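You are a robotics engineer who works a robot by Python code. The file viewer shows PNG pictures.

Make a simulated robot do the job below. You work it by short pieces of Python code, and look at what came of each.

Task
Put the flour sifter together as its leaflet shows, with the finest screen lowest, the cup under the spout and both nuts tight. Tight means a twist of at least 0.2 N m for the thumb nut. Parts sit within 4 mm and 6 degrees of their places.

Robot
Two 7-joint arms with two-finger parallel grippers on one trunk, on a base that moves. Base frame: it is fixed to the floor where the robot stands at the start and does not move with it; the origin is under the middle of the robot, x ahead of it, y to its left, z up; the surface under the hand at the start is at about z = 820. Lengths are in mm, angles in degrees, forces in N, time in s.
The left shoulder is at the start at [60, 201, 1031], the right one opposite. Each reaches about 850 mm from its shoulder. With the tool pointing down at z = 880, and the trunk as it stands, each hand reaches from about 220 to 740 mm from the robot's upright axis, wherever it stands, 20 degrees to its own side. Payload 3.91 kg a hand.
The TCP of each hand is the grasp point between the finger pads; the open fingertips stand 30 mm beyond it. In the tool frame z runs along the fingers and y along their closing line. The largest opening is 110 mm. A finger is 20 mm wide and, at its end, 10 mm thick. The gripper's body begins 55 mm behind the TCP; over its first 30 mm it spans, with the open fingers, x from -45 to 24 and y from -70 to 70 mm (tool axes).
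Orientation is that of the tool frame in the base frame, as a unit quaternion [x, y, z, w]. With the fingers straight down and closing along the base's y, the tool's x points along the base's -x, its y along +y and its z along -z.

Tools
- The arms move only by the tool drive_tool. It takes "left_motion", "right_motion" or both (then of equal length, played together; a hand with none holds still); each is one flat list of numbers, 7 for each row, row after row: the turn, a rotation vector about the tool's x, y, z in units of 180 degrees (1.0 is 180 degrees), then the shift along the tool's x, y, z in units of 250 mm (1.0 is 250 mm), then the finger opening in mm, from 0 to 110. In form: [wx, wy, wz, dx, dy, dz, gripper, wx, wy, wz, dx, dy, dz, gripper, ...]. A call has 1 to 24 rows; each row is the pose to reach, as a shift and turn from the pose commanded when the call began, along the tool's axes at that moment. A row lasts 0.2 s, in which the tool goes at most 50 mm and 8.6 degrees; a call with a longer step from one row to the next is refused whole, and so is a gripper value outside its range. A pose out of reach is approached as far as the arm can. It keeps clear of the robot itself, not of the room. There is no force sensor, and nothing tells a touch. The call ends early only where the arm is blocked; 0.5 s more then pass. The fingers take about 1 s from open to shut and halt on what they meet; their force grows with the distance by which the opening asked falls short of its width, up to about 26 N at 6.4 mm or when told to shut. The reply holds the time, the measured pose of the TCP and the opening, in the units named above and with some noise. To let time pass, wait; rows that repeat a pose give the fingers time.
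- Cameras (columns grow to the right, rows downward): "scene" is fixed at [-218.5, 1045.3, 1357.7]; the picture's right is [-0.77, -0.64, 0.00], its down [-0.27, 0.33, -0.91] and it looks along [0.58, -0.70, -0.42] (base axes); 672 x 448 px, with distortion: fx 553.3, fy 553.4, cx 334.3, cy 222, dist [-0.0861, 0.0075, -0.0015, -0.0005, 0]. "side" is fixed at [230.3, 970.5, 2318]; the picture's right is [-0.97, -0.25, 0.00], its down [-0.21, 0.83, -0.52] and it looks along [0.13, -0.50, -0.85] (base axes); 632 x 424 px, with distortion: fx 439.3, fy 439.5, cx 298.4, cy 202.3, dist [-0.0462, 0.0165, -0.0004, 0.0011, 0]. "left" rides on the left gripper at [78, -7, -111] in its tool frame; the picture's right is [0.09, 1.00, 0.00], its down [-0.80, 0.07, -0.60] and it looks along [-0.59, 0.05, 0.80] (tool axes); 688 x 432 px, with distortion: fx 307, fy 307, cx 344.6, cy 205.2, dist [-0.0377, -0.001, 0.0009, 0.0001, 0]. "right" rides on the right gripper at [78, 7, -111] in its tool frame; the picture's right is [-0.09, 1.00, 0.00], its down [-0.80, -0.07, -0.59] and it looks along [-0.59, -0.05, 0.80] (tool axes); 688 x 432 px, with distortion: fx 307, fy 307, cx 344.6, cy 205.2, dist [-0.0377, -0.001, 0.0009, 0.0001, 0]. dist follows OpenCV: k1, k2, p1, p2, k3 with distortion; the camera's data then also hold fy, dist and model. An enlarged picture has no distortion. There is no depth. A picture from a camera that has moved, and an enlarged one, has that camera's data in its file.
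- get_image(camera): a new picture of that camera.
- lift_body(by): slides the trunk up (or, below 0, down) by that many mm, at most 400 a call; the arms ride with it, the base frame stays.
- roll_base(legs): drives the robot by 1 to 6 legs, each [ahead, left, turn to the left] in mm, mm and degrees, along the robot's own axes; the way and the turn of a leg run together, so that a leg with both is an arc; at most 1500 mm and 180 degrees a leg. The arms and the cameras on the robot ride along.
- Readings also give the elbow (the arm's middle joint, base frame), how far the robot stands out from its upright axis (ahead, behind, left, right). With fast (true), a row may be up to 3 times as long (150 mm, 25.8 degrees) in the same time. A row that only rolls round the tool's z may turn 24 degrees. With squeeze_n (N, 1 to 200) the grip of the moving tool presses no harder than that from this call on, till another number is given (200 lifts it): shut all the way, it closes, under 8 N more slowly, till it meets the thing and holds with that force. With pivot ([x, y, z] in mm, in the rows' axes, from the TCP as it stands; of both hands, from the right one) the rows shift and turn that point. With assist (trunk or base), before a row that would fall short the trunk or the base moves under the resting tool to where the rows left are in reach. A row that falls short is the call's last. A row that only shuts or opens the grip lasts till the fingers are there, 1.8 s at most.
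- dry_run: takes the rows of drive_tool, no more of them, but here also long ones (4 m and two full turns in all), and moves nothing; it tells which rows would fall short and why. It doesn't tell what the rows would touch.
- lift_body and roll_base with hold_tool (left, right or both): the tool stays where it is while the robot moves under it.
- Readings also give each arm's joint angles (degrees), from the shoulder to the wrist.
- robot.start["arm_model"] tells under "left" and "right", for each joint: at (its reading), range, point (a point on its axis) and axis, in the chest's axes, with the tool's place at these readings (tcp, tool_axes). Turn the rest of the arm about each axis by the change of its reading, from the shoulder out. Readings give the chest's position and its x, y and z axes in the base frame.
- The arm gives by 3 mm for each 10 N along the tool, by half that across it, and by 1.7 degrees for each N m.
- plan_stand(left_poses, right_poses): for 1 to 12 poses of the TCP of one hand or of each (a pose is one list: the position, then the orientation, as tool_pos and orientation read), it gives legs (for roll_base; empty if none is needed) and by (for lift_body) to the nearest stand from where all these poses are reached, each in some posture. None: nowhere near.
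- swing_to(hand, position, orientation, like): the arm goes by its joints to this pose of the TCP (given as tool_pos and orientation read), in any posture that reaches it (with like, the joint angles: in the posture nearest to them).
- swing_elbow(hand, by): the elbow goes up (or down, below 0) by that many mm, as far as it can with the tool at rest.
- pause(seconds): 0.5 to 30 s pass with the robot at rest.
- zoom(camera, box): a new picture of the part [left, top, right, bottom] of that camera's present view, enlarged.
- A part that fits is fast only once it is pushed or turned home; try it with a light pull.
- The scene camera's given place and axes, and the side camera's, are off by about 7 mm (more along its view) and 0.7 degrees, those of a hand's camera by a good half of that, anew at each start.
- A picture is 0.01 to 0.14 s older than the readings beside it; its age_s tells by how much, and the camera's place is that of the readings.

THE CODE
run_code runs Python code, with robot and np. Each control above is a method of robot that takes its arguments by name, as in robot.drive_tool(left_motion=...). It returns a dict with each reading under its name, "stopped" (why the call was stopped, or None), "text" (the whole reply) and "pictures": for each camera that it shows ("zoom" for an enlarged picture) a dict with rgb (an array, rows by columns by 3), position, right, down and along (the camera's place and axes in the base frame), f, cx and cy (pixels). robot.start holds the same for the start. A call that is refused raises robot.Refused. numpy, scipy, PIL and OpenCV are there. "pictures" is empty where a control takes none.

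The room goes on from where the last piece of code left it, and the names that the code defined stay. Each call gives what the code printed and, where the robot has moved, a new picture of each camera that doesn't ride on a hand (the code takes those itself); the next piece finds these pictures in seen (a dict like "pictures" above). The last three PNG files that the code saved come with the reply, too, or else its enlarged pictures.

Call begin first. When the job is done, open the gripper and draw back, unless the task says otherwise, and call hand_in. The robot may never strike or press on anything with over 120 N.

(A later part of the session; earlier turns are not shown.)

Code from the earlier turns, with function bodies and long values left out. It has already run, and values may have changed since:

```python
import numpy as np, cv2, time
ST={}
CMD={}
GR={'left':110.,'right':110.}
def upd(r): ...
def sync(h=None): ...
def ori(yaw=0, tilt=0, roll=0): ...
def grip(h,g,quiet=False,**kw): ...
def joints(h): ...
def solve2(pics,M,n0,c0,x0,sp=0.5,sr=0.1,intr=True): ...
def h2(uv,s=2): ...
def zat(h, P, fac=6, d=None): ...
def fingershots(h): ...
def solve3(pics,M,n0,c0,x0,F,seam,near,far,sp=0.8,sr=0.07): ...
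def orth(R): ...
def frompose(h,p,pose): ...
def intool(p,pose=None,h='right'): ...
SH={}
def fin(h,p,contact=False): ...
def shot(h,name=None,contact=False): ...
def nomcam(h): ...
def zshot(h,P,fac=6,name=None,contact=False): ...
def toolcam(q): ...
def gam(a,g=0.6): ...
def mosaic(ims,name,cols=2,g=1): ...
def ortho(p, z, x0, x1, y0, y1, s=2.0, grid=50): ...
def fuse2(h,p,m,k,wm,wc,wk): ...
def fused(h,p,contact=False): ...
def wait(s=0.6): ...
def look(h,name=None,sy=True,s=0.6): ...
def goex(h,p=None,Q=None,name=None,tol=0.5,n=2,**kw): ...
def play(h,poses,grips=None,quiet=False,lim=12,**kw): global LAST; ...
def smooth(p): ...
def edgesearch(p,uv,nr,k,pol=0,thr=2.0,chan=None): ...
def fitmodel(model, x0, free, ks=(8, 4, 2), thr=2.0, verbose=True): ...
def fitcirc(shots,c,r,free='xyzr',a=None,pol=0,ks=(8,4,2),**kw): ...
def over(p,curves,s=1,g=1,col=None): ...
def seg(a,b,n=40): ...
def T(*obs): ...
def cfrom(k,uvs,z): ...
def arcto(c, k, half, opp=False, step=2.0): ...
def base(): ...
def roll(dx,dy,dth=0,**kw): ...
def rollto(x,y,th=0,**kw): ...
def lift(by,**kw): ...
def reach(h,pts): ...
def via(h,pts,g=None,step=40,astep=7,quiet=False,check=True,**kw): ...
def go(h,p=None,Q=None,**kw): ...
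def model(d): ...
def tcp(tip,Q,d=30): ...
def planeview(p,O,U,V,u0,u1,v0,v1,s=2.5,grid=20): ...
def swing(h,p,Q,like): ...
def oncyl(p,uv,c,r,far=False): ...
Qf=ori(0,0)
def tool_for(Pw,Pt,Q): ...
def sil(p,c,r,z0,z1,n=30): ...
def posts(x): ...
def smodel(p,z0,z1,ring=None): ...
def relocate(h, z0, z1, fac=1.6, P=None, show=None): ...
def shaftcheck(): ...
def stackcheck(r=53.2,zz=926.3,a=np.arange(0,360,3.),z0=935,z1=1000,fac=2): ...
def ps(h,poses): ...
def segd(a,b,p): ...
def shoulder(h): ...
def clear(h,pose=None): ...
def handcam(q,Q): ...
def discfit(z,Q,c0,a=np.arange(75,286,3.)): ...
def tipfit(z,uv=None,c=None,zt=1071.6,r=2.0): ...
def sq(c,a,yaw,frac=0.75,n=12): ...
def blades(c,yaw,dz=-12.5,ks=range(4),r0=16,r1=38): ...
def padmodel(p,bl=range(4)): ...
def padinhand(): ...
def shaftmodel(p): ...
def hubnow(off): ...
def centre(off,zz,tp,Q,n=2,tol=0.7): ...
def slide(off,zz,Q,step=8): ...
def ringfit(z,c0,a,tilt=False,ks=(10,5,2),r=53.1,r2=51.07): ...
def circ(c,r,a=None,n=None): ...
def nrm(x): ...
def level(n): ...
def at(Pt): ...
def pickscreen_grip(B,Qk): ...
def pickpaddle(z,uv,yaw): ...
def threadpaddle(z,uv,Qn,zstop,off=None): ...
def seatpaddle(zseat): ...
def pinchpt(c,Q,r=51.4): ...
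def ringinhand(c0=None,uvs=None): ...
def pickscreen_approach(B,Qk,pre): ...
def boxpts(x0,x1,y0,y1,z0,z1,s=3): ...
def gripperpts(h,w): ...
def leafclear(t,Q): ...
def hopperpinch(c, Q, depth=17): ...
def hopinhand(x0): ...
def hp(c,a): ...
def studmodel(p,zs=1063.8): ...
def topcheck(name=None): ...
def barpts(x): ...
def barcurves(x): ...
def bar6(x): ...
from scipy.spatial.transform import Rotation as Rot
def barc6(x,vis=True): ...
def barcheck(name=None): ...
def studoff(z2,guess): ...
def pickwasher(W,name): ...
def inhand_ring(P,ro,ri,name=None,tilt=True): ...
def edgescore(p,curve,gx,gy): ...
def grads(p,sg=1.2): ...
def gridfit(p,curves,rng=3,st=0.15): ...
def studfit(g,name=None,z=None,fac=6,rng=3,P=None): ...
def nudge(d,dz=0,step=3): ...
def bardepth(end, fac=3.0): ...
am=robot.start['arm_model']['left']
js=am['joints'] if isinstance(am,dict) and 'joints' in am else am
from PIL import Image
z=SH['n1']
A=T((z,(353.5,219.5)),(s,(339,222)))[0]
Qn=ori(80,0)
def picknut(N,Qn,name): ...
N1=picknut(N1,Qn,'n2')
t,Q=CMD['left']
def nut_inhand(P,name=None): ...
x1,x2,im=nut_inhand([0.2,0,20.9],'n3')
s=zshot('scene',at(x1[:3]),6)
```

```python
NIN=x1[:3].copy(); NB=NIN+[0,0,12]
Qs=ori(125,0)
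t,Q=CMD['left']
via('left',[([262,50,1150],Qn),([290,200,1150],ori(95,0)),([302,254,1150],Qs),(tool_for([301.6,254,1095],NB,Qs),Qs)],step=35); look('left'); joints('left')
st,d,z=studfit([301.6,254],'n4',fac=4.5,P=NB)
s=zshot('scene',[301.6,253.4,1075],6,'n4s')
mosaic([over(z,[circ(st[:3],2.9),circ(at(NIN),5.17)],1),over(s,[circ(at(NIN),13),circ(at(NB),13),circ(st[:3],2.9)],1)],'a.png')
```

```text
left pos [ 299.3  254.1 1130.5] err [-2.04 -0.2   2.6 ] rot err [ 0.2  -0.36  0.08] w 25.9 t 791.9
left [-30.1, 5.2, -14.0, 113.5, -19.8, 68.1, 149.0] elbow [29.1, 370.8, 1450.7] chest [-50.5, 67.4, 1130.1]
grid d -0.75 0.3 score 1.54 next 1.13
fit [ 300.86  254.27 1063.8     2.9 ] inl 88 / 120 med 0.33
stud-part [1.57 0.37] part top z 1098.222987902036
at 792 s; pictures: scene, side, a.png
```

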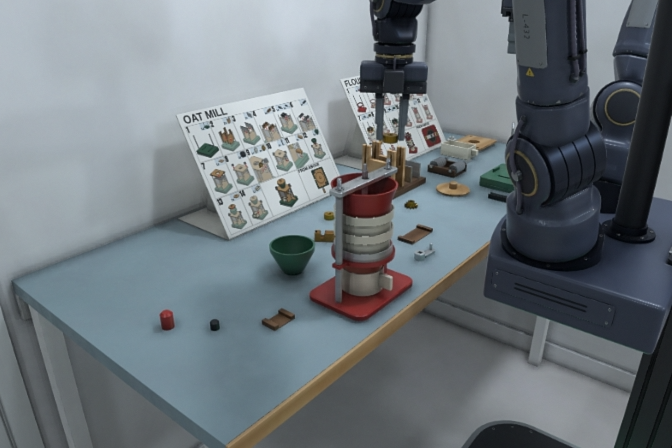

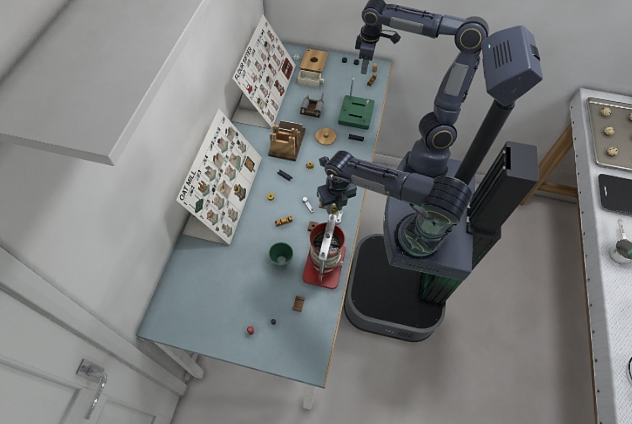

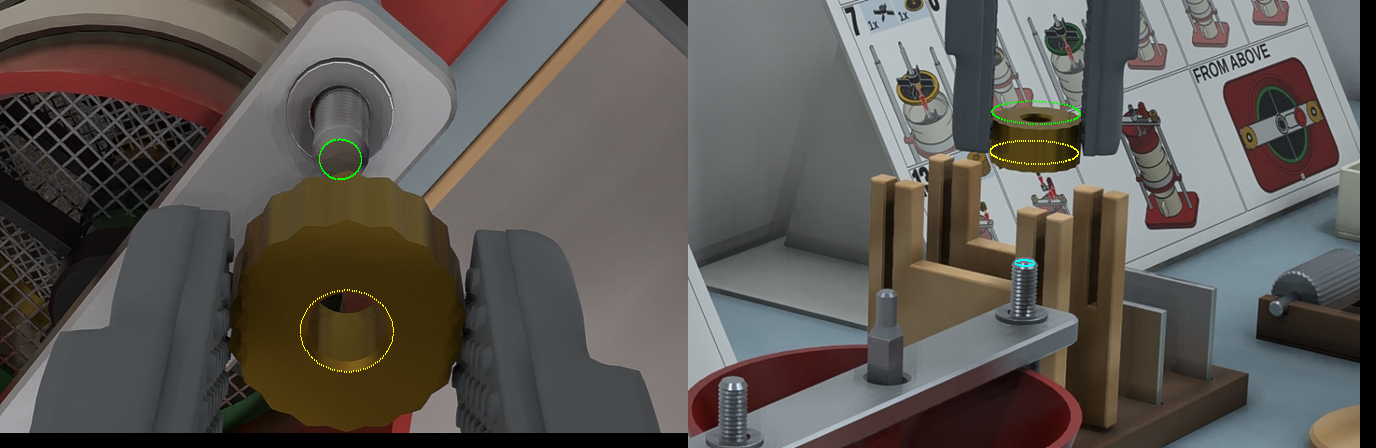

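```python
def scene_ring(s,c,r,a=None,rng=3.5,st=0.2):
    # fits a level circle in the scene picture, shifting it only across the view and in z
    u=np.array([0.77,0.64,0.]);u/=np.linalg.norm(u); gx,gy=grads(s,1.0); a=np.arange(0,360,6.) if a is None else a
    ds=np.arange(-rng,rng+1e-6,st); best=(-1,)
    rs=r if isinstance(r,list) else [(r,0,a)]
    for du in ds:
        for dz in ds:
            sc=np.concatenate([edgescore(s,circ(np.array(c)+u*du+[0,0,dz+h],rr,aa),gx,gy) for rr,h,aa in rs]).mean()
            if sc>best[0]: best=(sc,du,dz)
    print('scene ring du %.2f dz %.2f score %.2f'%(best[1],best[2],best[0]))
    return np.array(c)+u*best[1]+[0,0,best[2]]
A6=np.arange(0,360,6.); NEAR=np.arange(70,190,4.)
s=SH['n4s']; z=SH['n4']; t,Q=z['tool']
S_lo=scene_ring(s,[301.6,253.7,1063.8],2.9,rng=2,st=0.1)
nt=scene_ring(s,t+Q.apply(NIN),[(5.17,0,A6),(13.1,0,NEAR),(13.1,-12,NEAR)])
dzc=(t+Q.apply(NIN))[2]-nt[2]+(S_lo[2]-1063.8)
print('S_lo',S_lo,'nut top scene',nt,'reading is high by',dzc)
st=fitcirc([z],[*(st[:2]+Q.apply([dzc*0.45,0,0])[:2]),1063.8+dzc],2.9,'xy',ks=(4,2))
wa=fitcirc([z],[st[0],st[1],1047.6+dzc],7.92,'xy',ks=(8,4,2))
print('stud-nut',st[:2]-(t+Q.apply(NB))[:2],'washer-stud',wa[:2]-st[:2],'scene lateral stud-nut',(S_lo-nt)[:2]@[0.77,0.64],'hand lateral',(st[:2]-(t+Q.apply(NIN))[:2])@[0.77,0.64])
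mosaic([over(z,[circ(st[:3],2.9),circ(wa[:3],7.92)],1),over(s,[circ(nt,5.17),circ(nt,13.1),circ(nt-[0,0,12],13.1),circ(S_lo,2.9)],1)],'a.png')
```

```text
scene ring du -0.40 dz 0.40 score 2.09
scene ring du -0.50 dz -2.10 score 2.67
S_lo [ 301.29  253.44 1064.2 ] nut top scene [ 298.83  253.53 1108.12] reading is high by 2.5
fit [ 301.46  253.47 1066.3     2.9 ] inl 91 / 120 med 0.18
fit [ 301.74  253.75 1050.1     7.92] inl 75 / 120 med 0.31
stud-nut [ 2.17 -0.44] washer-stud [0.28 0.28] scene lateral stud-nut 1.8446069290640037 hand lateral 1.4849965872208186
at 792 s; pictures: a.png
```

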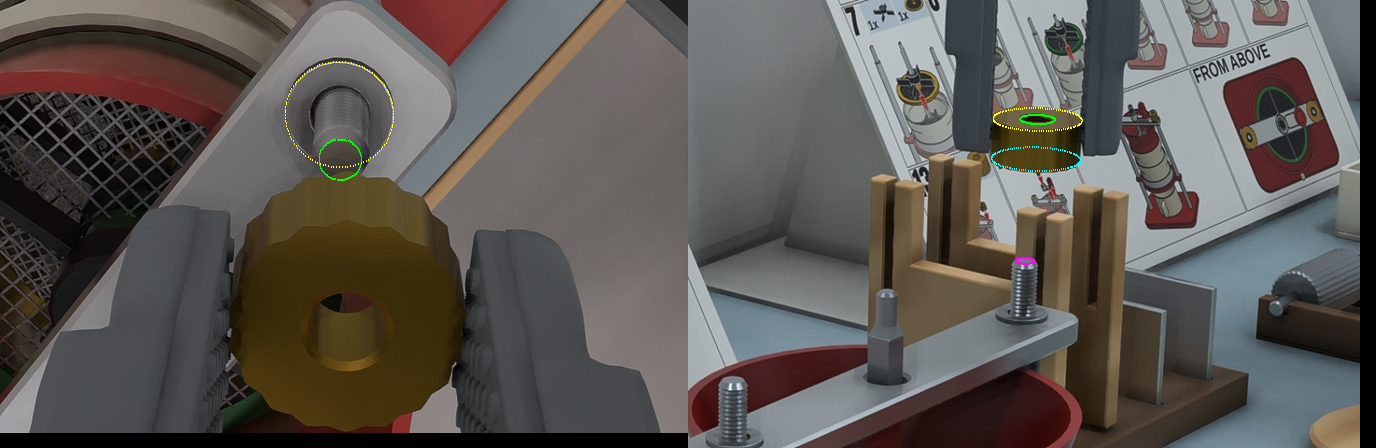

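```python
REF={'lo':dict(S=S_lo,wo=wa[:2]-st[:2],w=wa[:2].copy())}
def nutoff(end,name=None,show=True):
    R=REF[end]; S=R['S']
    z=zshot('left',at(NB+[6,0,0]),4.5,name); t,Q=z['tool']; s=zshot('scene',S+[0,0,3],6,name+'s' if name else None)
    top=t+Q.apply(NIN)
    nt=scene_ring(s,top-[0,0,1.7],[(5.17,0,A6),(13.1,0,NEAR),(13.1,-12,NEAR)],rng=3,st=0.2)
    dzc=top[2]-nt[2]+(S[2]-1063.8)
    az=np.degrees(np.arctan2(*Q.apply([1,0,0])[[1,0]])); aa=az+np.arange(-75,76,3.)
    c=np.array([*R['w'],1047.6+dzc]); c=c+gridfit(z,[circ(c,7.92,aa)],2.5,0.15)
    wa=fitcirc([z],c,7.92,'xy',a=aa,ks=(2,2))
    d=wa[:2]-R['wo']-(t+Q.apply(NB))[:2]; gap=nt[2]-12-S[2]
    print('stud-nut',d,'gap %.1f'%gap,'dzc %.1f'%dzc,'lateral scene %.2f hand %.2f'%((S-nt)[:2]@[0.77,0.64],d@[0.77,0.64]))
    if show: mosaic([over(z,[circ(wa[:3],7.92,aa),circ(top,5.17)],1),over(s,[circ(nt,5.17),circ(nt,13.1,NEAR),circ(nt-[0,0,12],13.1,NEAR),circ(S,2.9)],1)],'a.png')
    return d,gap
t,Q=CMD['left']
go('left',t+[2.1,-0.4,-29],Qs,step=6); look('left')
d,gap=nutoff('lo','n5')
```

```text
left pos [ 303.9  254.1 1101.3] err [ 2.99  0.45 -0.82] rot err [-0.   -0.    0.08] w 25.9 t 793.8
scene ring du -1.20 dz -0.20 score 2.30
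grid d 1.25 -0.25 score 2.16 next 1.95
fit [ 302.95  253.6  1049.9     7.92] inl 31 / 51 med 0.15
stud-nut [-1.26  0.34] gap 1.8 dzc 2.3 lateral scene -0.54 hand -0.76
at 794 s; pictures: scene, side, a.png
```

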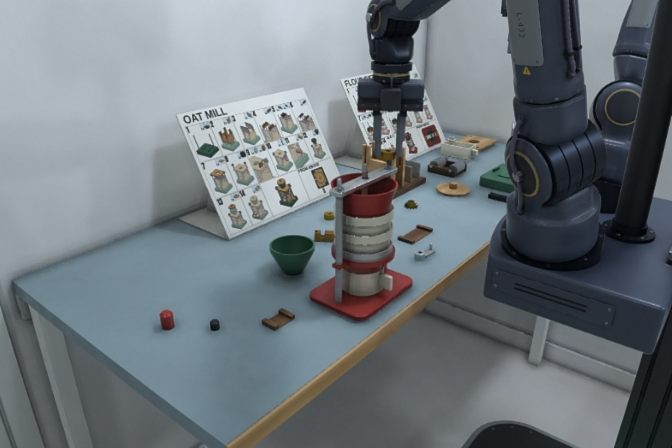

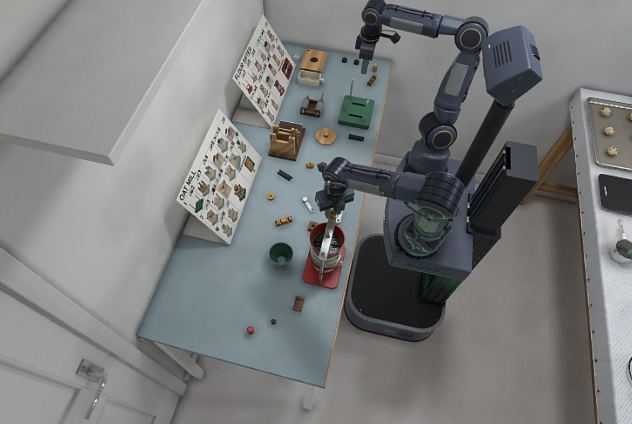

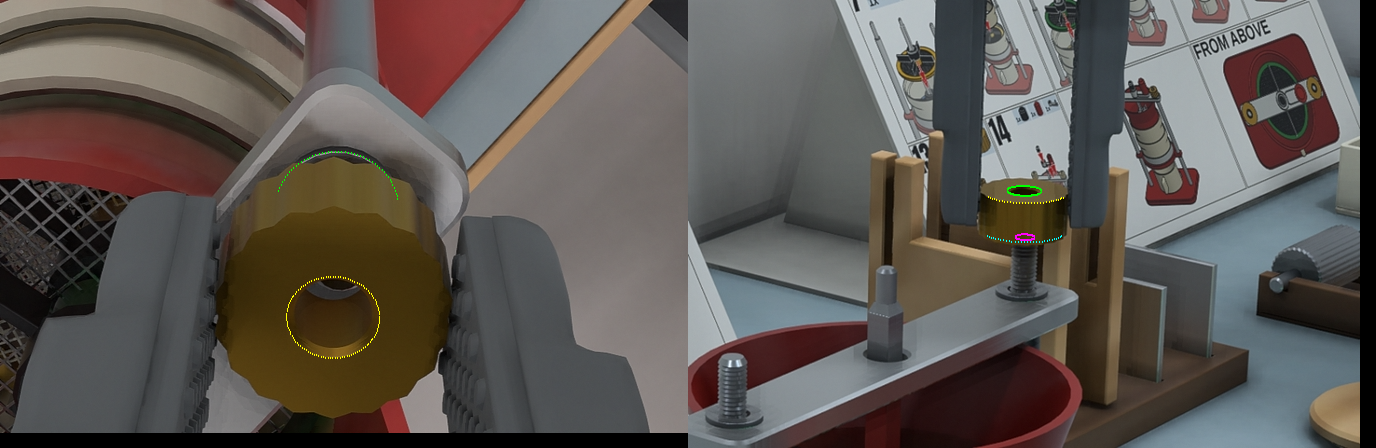

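```python
t,Q=CMD['left']
via('left',[(t+[-1.1,0.3,-0.3],Qs),(t+[-1.1,0.3,-4.5],Qs)],step=1.2,check=False); look('left')
d,gap=nutoff('lo','n6')
```

```text
left pos [ 303.   254.6 1096.4] err [0.4  1.01 0.09] rot err [-0.15 -0.05 -0.03] w 25.9 t 795.8
scene ring du -0.60 dz 0.20 score 2.37
grid d 1.25 -0.55 score 2.12 next 1.75
fit [ 302.89  253.17 1049.5     7.92] inl 33 / 51 med 0.23
stud-nut [ 0.22 -1.29] gap -2.4 dzc 1.9 lateral scene -0.75 hand -0.66
at 796 s; pictures: scene, side, a.png
```

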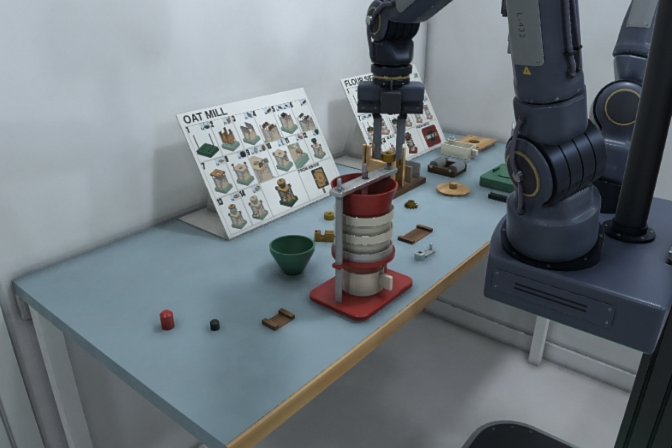

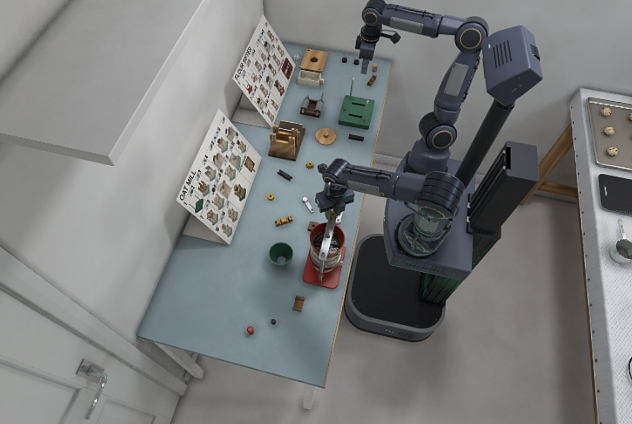

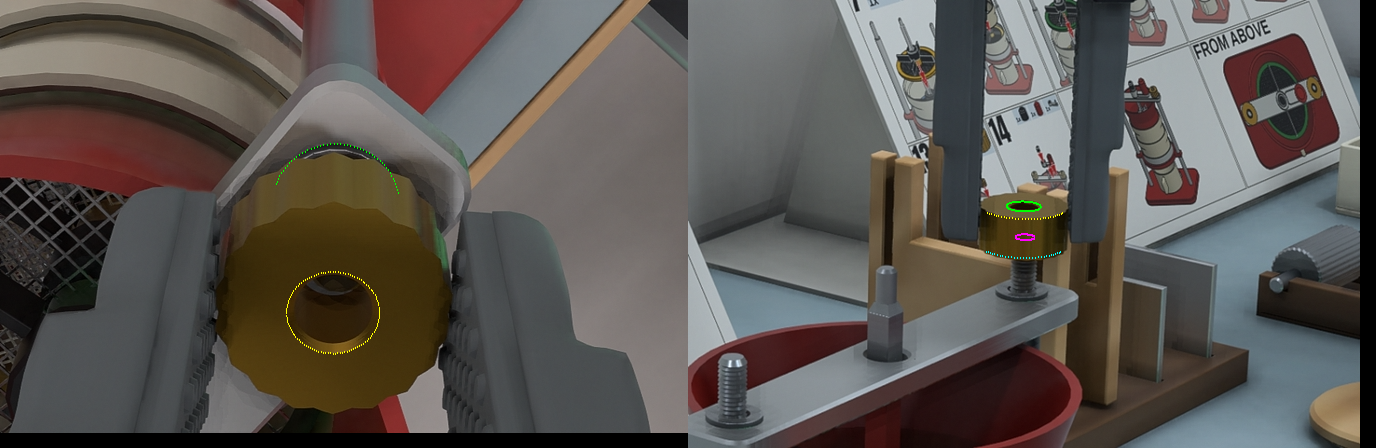

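```python
def nutpose(z,P=None):
    t,Q=z['tool']; P=NIN if P is None else P
    def cv(x):
        n=Q.apply(Rot.from_euler('y',x[3],degrees=True).apply([0,0,1])); c=t+Q.apply(x[:3])
        return [circ(c,5.17,n=n),circ(c,13.1,n=n)]
    x=fitmodel(lambda x:[(z,k,0) for k in cv(x)[:1]],[*P,0],[0,1,3],ks=(8,4,2))
    return x,cv(x)
a,ca=nutpose(SH['n5']); b,cb=nutpose(SH['n6'])
nudge([-0.2,-0.4],-1.5,step=0.8)
d,gap=nutoff('lo','n7'); c,cc=nutpose(SH['n7'])
mosaic([over(SH['n5'],ca,1,0.6),over(SH['n6'],cb,1,0.6),over(SH['n7'],cc,1,0.6)],'b.png')
```

```text
fit [ 0.19 -0.   20.9   3.8 ] inl 79 / 120 med 0.27
fit [ 0.17  0.   20.9   3.86] inl 76 / 120 med 0.29
scene ring du -0.60 dz 0.20 score 2.36
grid d 1.25 -0.25 score 1.33 next 1.30
fit [ 303.04  253.51 1049.5     7.92] inl 20 / 51 med 0.85
stud-nut [ 1.12 -1.85] gap -4.6 dzc 1.9 lateral scene -0.74 hand -0.32
fit [ 0.18 -0.03 20.9   3.88] inl 76 / 120 med 0.32
at 798 s; pictures: scene, side, a.png, b.png
```

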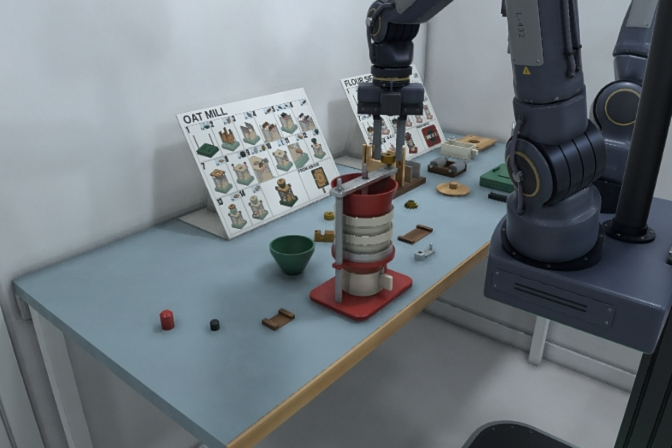

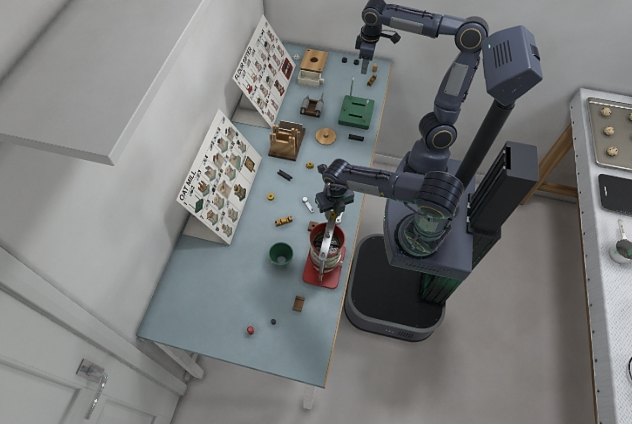

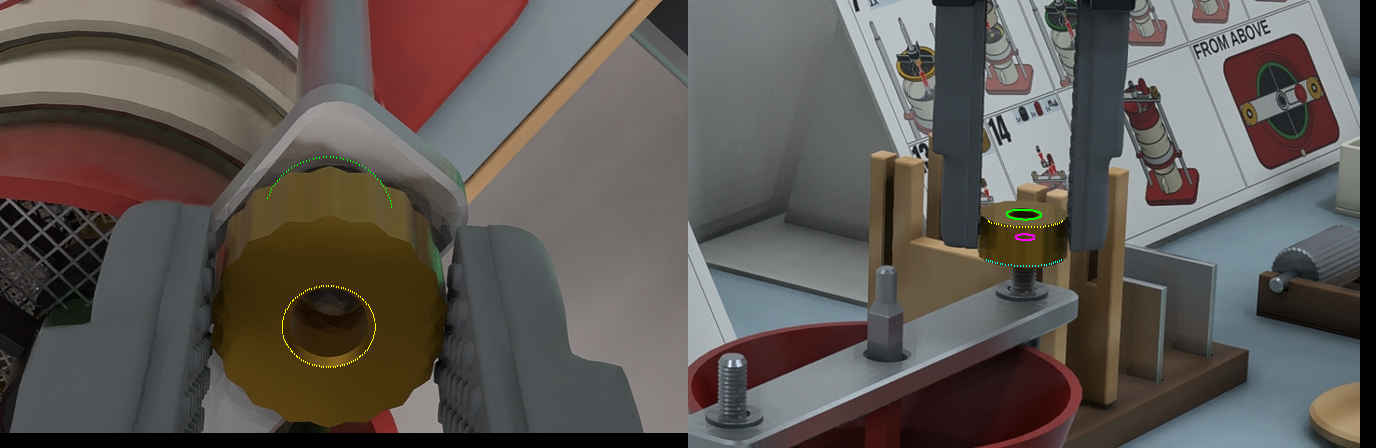

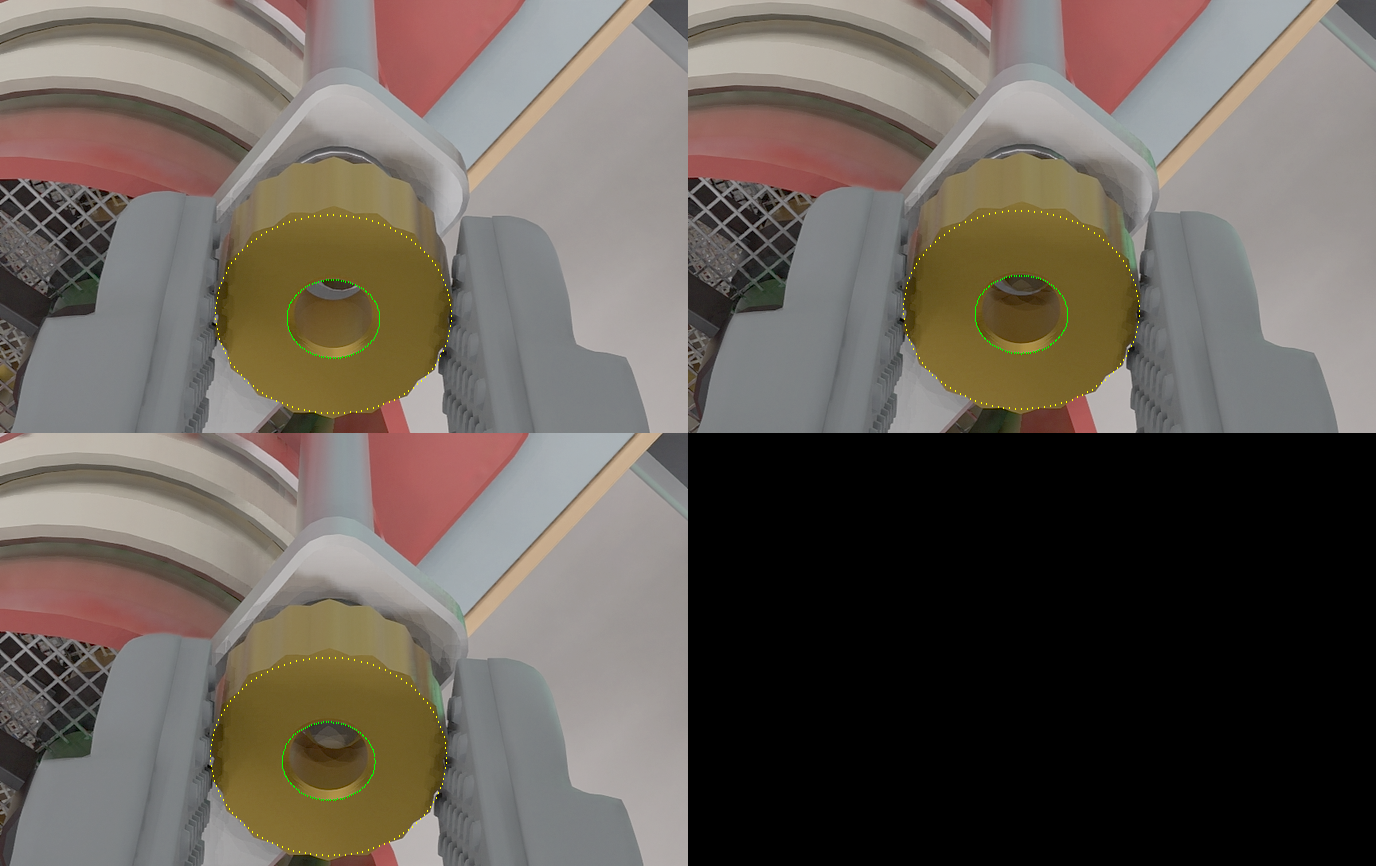

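```python
def nutz(end,guess,show=None,name=None):
    S=REF[end]['S']; s=zshot('scene',S+[0,0,3],6,name)
    gx,gy=grads(s,1.0); u=np.array([0.77,0.64,0.]); best=(-1,)
    rs=[(5.17,0,A6),(13.1,0,NEAR),(13.1,-12,NEAR)]
    c=np.array([S[0],S[1],S[2]+12+guess])
    for du in np.arange(-1.6,1.61,0.2):
        for dz in np.arange(-3,3.01,0.1):
            sc=np.concatenate([edgescore(s,circ(c+u*du+[0,0,dz+h],rr,aa),gx,gy) for rr,h,aa in rs]).mean()
            if sc>best[0]: best=(sc,du,dz)
    nt=c+u*best[1]+[0,0,best[2]]
    print('gap %.1f lateral %.1f score %.2f'%(guess+best[2],best[1],best[0]),'tool z %.1f'%CMD['left'][0][2])
    return guess+best[2],over(s,[circ(nt,5.17),circ(nt,13.1,NEAR),circ(nt-[0,0,12],13.1,NEAR)],1)
ims=[]; g0,im=nutz('lo',gap)
for i in range(3):
    nudge([0,0],-2,step=0.7); g1,im=nutz('lo',g0-1.5); ims.append(im)
    if g0-g1<0.8: print('stopped following'); g0=g1; break
    g0=g1
z=zshot('left',at(NB+[6,0,0]),4.5,'n8'); c,cc=nutpose(z)
mosaic(ims+[over(z,cc,1,0.6)],'a.png')
```

```text
gap -4.8 lateral 0.6 score 2.35 tool z 1094.0
gap -6.8 lateral 0.6 score 2.30 tool z 1091.4
gap -9.1 lateral -0.8 score 2.35 tool z 1089.3
gap -10.2 lateral -0.8 score 2.34 tool z 1088.3
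fit [ 0.18 -0.05 20.9   3.79] inl 75 / 120 med 0.29
at 803 s; pictures: scene, side, a.png
```

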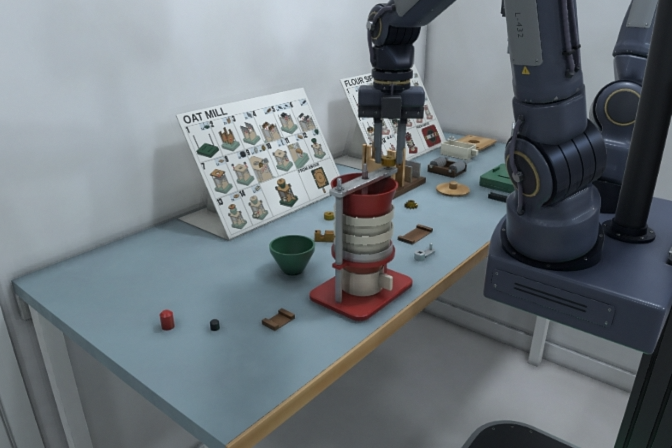

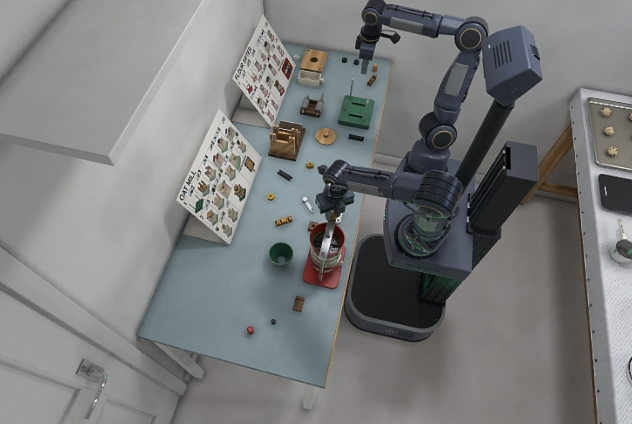

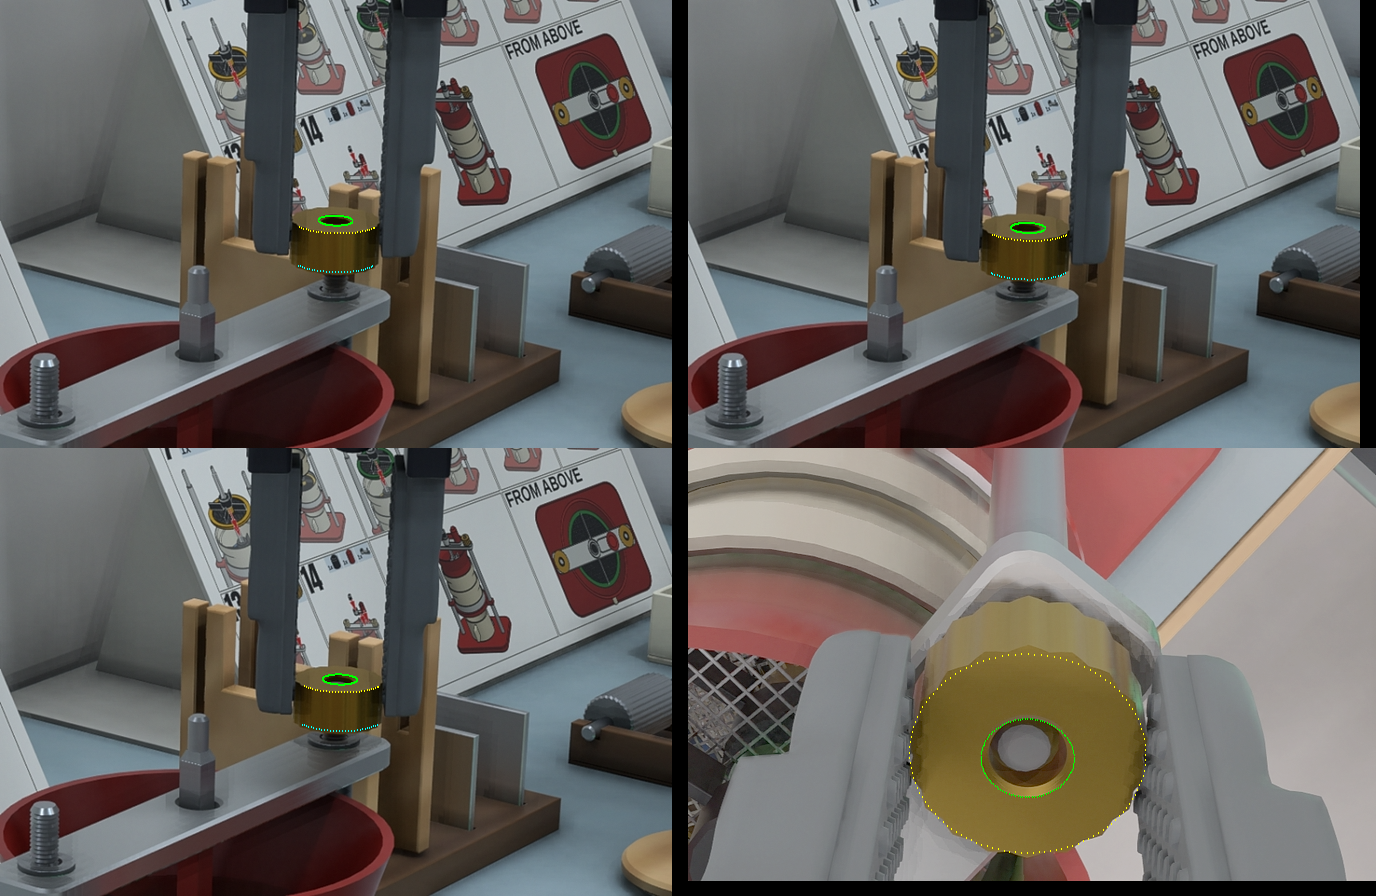

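```python
ims=[]
for i in range(2):
    nudge([0.2,0.2] if i==0 else [0,0],-2,step=0.7); g1,im=nutz('lo',g0-1.0); ims.append(im)
    if g0-g1<0.8: print('stopped following'); g0=g1; break
    g0=g1
z=zshot('left',at(NB+[6,0,0]),4.5,'n9'); c,cc=nutpose(z)
mosaic(ims+[over(z,cc,1,0.6)],'a.png')
```

```text
gap -11.3 lateral -0.0 score 2.20 tool z 1087.8
gap -11.3 lateral -0.0 score 2.20 tool z 1087.8
stopped following
fit [ 0.25 -0.08 20.9   4.  ] inl 78 / 120 med 0.38
at 805 s; pictures: scene, side, a.png
```

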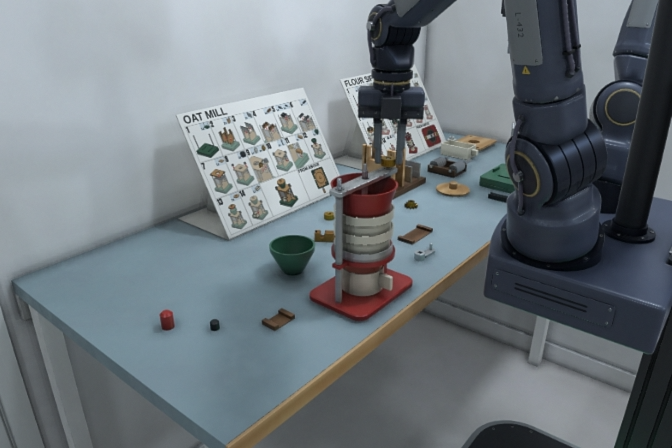

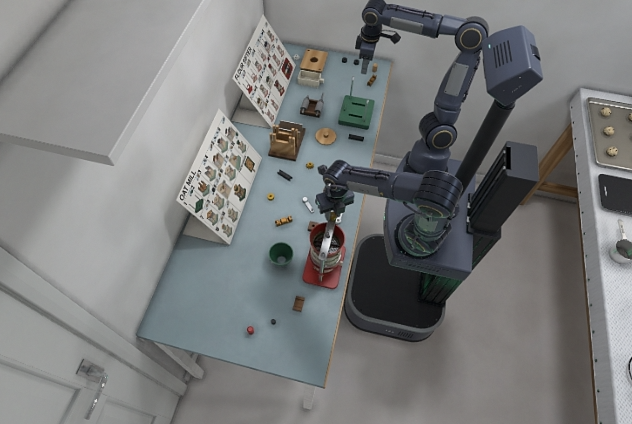

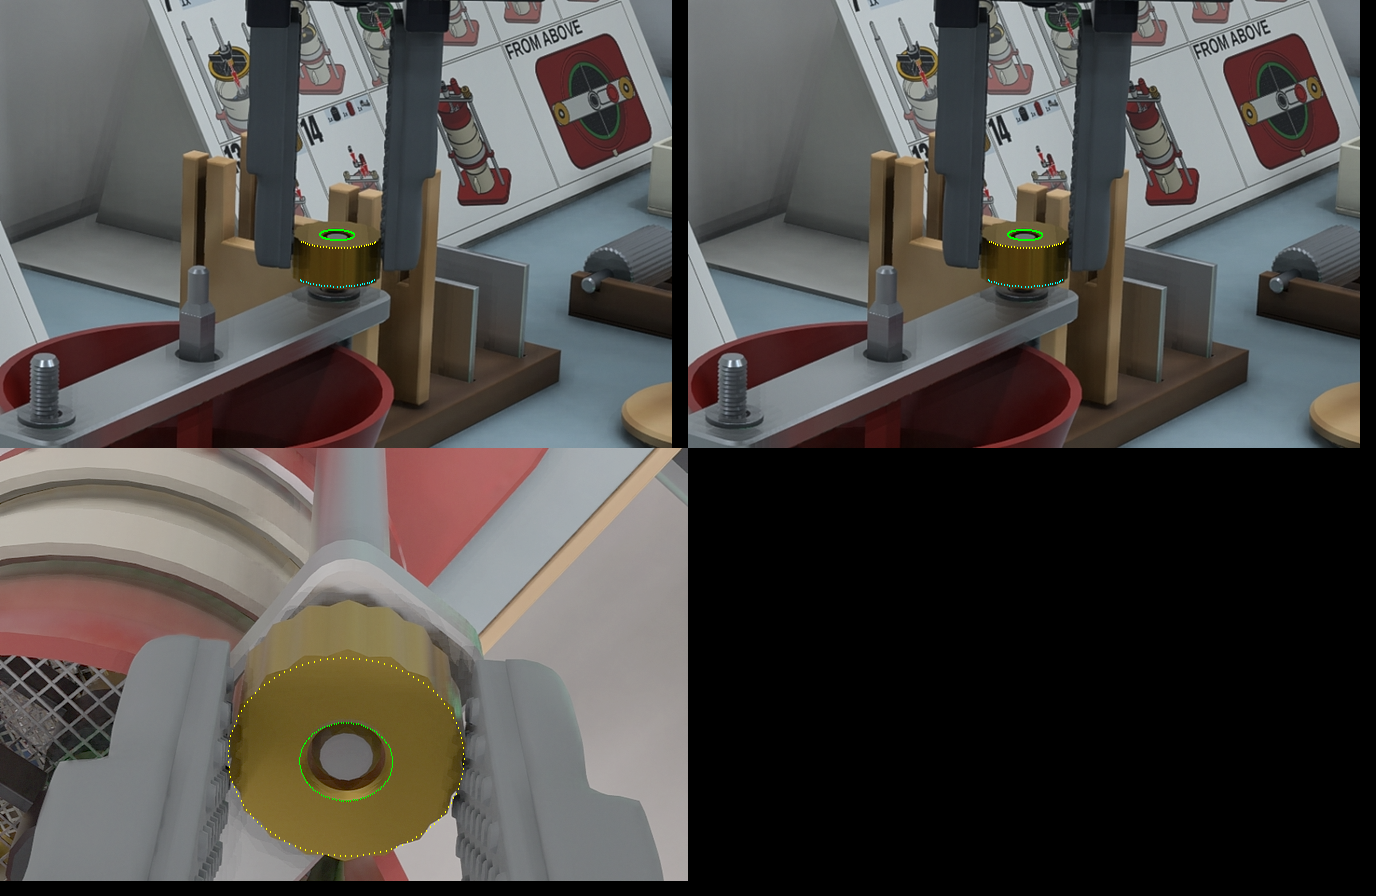

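```python
print(GR, [k for k in ST.keys()])
def twist(deg,dz=0,rate=8,g=None,**kw):
    # deg>0: clockwise seen from above
    g=GR['left'] if g is None else g
    left=deg
    while abs(left)>1e-6:
        a=np.clip(left,-rate*24,rate*24); n=int(np.ceil(abs(a)/rate-1e-9)); ddz=dz*a/deg
        rows=[]
        for k in range(1,n+1): rows+=[0,0,a*k/n/180,0,0,ddz*k/n/250,g]
        r=upd(robot.drive_tool(left_motion=[float(v) for v in rows],**kw))
        head=r['text'].split('time_s')[0].strip()
        if head or r['stopped']: print('NOTE',head,r['stopped'])
        if r['stopped']: break
        left-=a
    GR['left']=g; sync('left'); look('left')
    t,Q=CMD['left']; ex=Q.apply([-1,0,0]); print('tool',t,'yaw %.1f'%np.degrees(np.arctan2(ex[1],ex[0])),end=' '); joints('left')
S0=zshot('scene',[302,323,900],3,'stand0')
twist(150,0.3)
g1,im=nutz('lo',g0-0.5)
z=zshot('left',at(NB+[6,0,0]),4.5,'n10'); c,cc=nutpose(z)
mosaic([im,over(z,cc,1,0.6)],'a.png')
```

```text
{'left': 0, 'right': 44} ['stopped', 'time_s', 'left_tool_pos', 'left_orientation', 'left_width', 'left_joint angles', 'left_elbow', 'right_tool_pos', 'right_orientation', 'right_width', 'right_joint angles', 'right_elbow', 'trunk travel left (down, up)', 'robot x, y, heading', 'stands out', 'chest position', 'chest axes', 'arm_model', "right joints allow a turn about the tool's z of", "left joints allow a turn about the tool's z of", 'left hand out of reach, approached as far as the arm can']
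tool [ 301.14  253.86 1085.86] yaw -24.9 left [-14.4, 9.0, -0.8, 117.9, -22.3, 59.7, 0.4] elbow [55.2, 372.5, 1447.1] chest [-50.5, 67.3, 1130.1]
gap -11.9 lateral -0.2 score 1.82 tool z 1085.9
fit [-0.19 -0.06 20.9  -0.09] inl 120 / 120 med 0.07
at 810 s; pictures: scene, side, a.png
```

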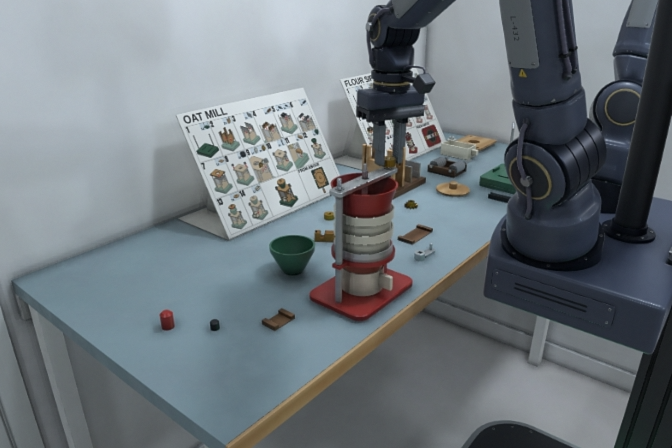

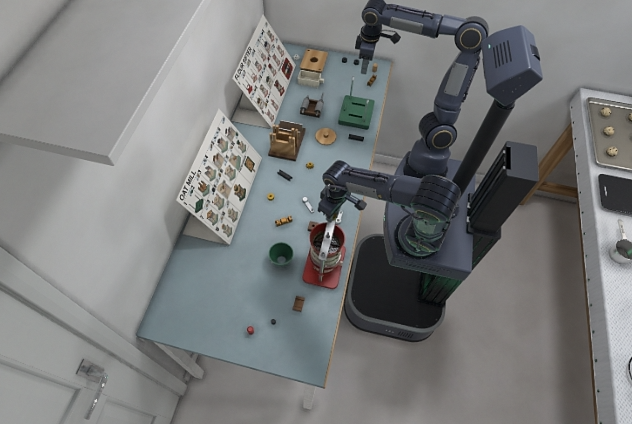

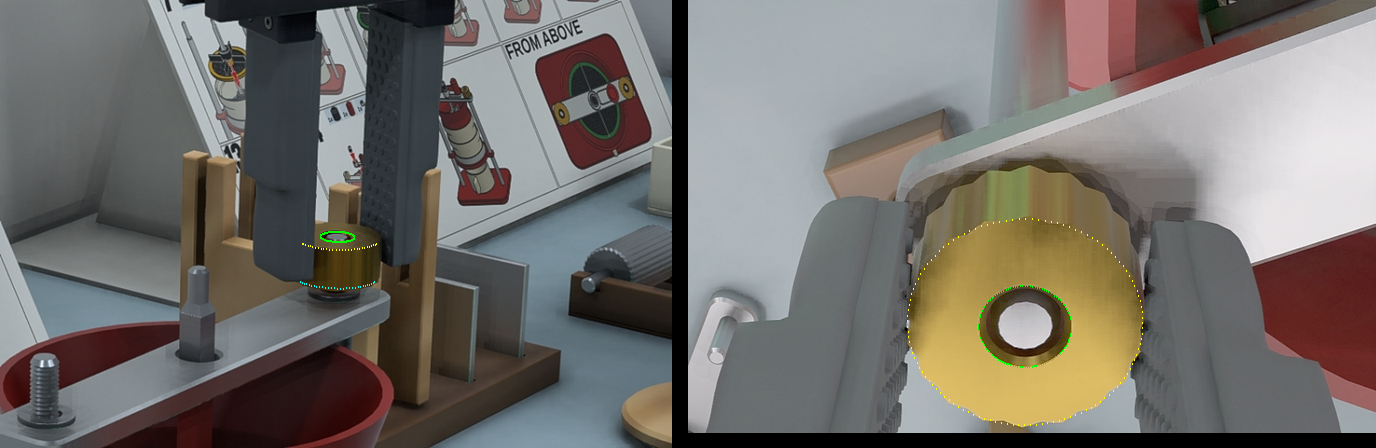

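```python
twist(150,0.2)
g1,im=nutz('lo',g1-0.5)
grip('left',38); look('left'); print('released',CMD['left'][0])
twist(-300,0,rate=20)
def nut_in_tool(gap,name=None,end='lo',dzc=None):
    # nut's top centre in the tool frame, from its hole and the stud's top (depth from the tool's height)
    z=zshot('left',at([4,0,25]),4.5,name); t,Q=z['tool']
    zt=REF[end]['S'][2]-0.4+gap+12+(DZC if dzc is None else dzc)
    c=np.array([t[0],t[1],zt]); c=c+gridfit(z,[circ(c,5.17,A6),circ(c,13.1,A6)],3,0.2)
    n=fitcirc([z],c,5.17,'xy',ks=(2,2)); P=Q.inv().apply(n[:3]-t); print('nut in tool',P)
    return P,n,z
DZC=2.0
P,n,z=nut_in_tool(g1,'n11')
g2,im2=nutz('lo',g1)
mosaic([im,im2,over(z,[circ(n[:3],5.17),circ(n[:3],13.1)],1,0.7)],'a.png')
```

```text
tool [ 302.35  254.49 1085.69] yaw -174.9 left [-1.5, 9.2, 13.3, 118.1, -24.6, 60.3, -147.2] elbow [58.5, 382.9, 1446.6] chest [-50.2, 67.2, 1130.1]
gap -12.4 lateral -0.4 score 0.97 tool z 1085.7
left pos [ 302.   256.3 1084.2] err [-0.35  1.81 -1.49] rot err [-0.01  0.28  0.05] w 38.1 t 815.7
released [ 301.8   255.43 1083.25]
tool [ 301.46  254.73 1083.81] yaw 125.0 left [-25.8, 9.7, -13.7, 117.9, -19.9, 58.9, 148.0] elbow [55.1, 361.1, 1452.0] chest [-50.5, 67.4, 1130.1]
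grid d 0.6 -0.4 score 1.67 next 0.95
fit [ 302.05  254.22 1065.39    5.17] inl 76 / 120 med 0.13
nut in tool [ 0.76 -0.38 18.41]
gap -12.2 lateral -0.0 score 2.10 tool z 1083.8
at 820 s; pictures: scene, side, a.png
```

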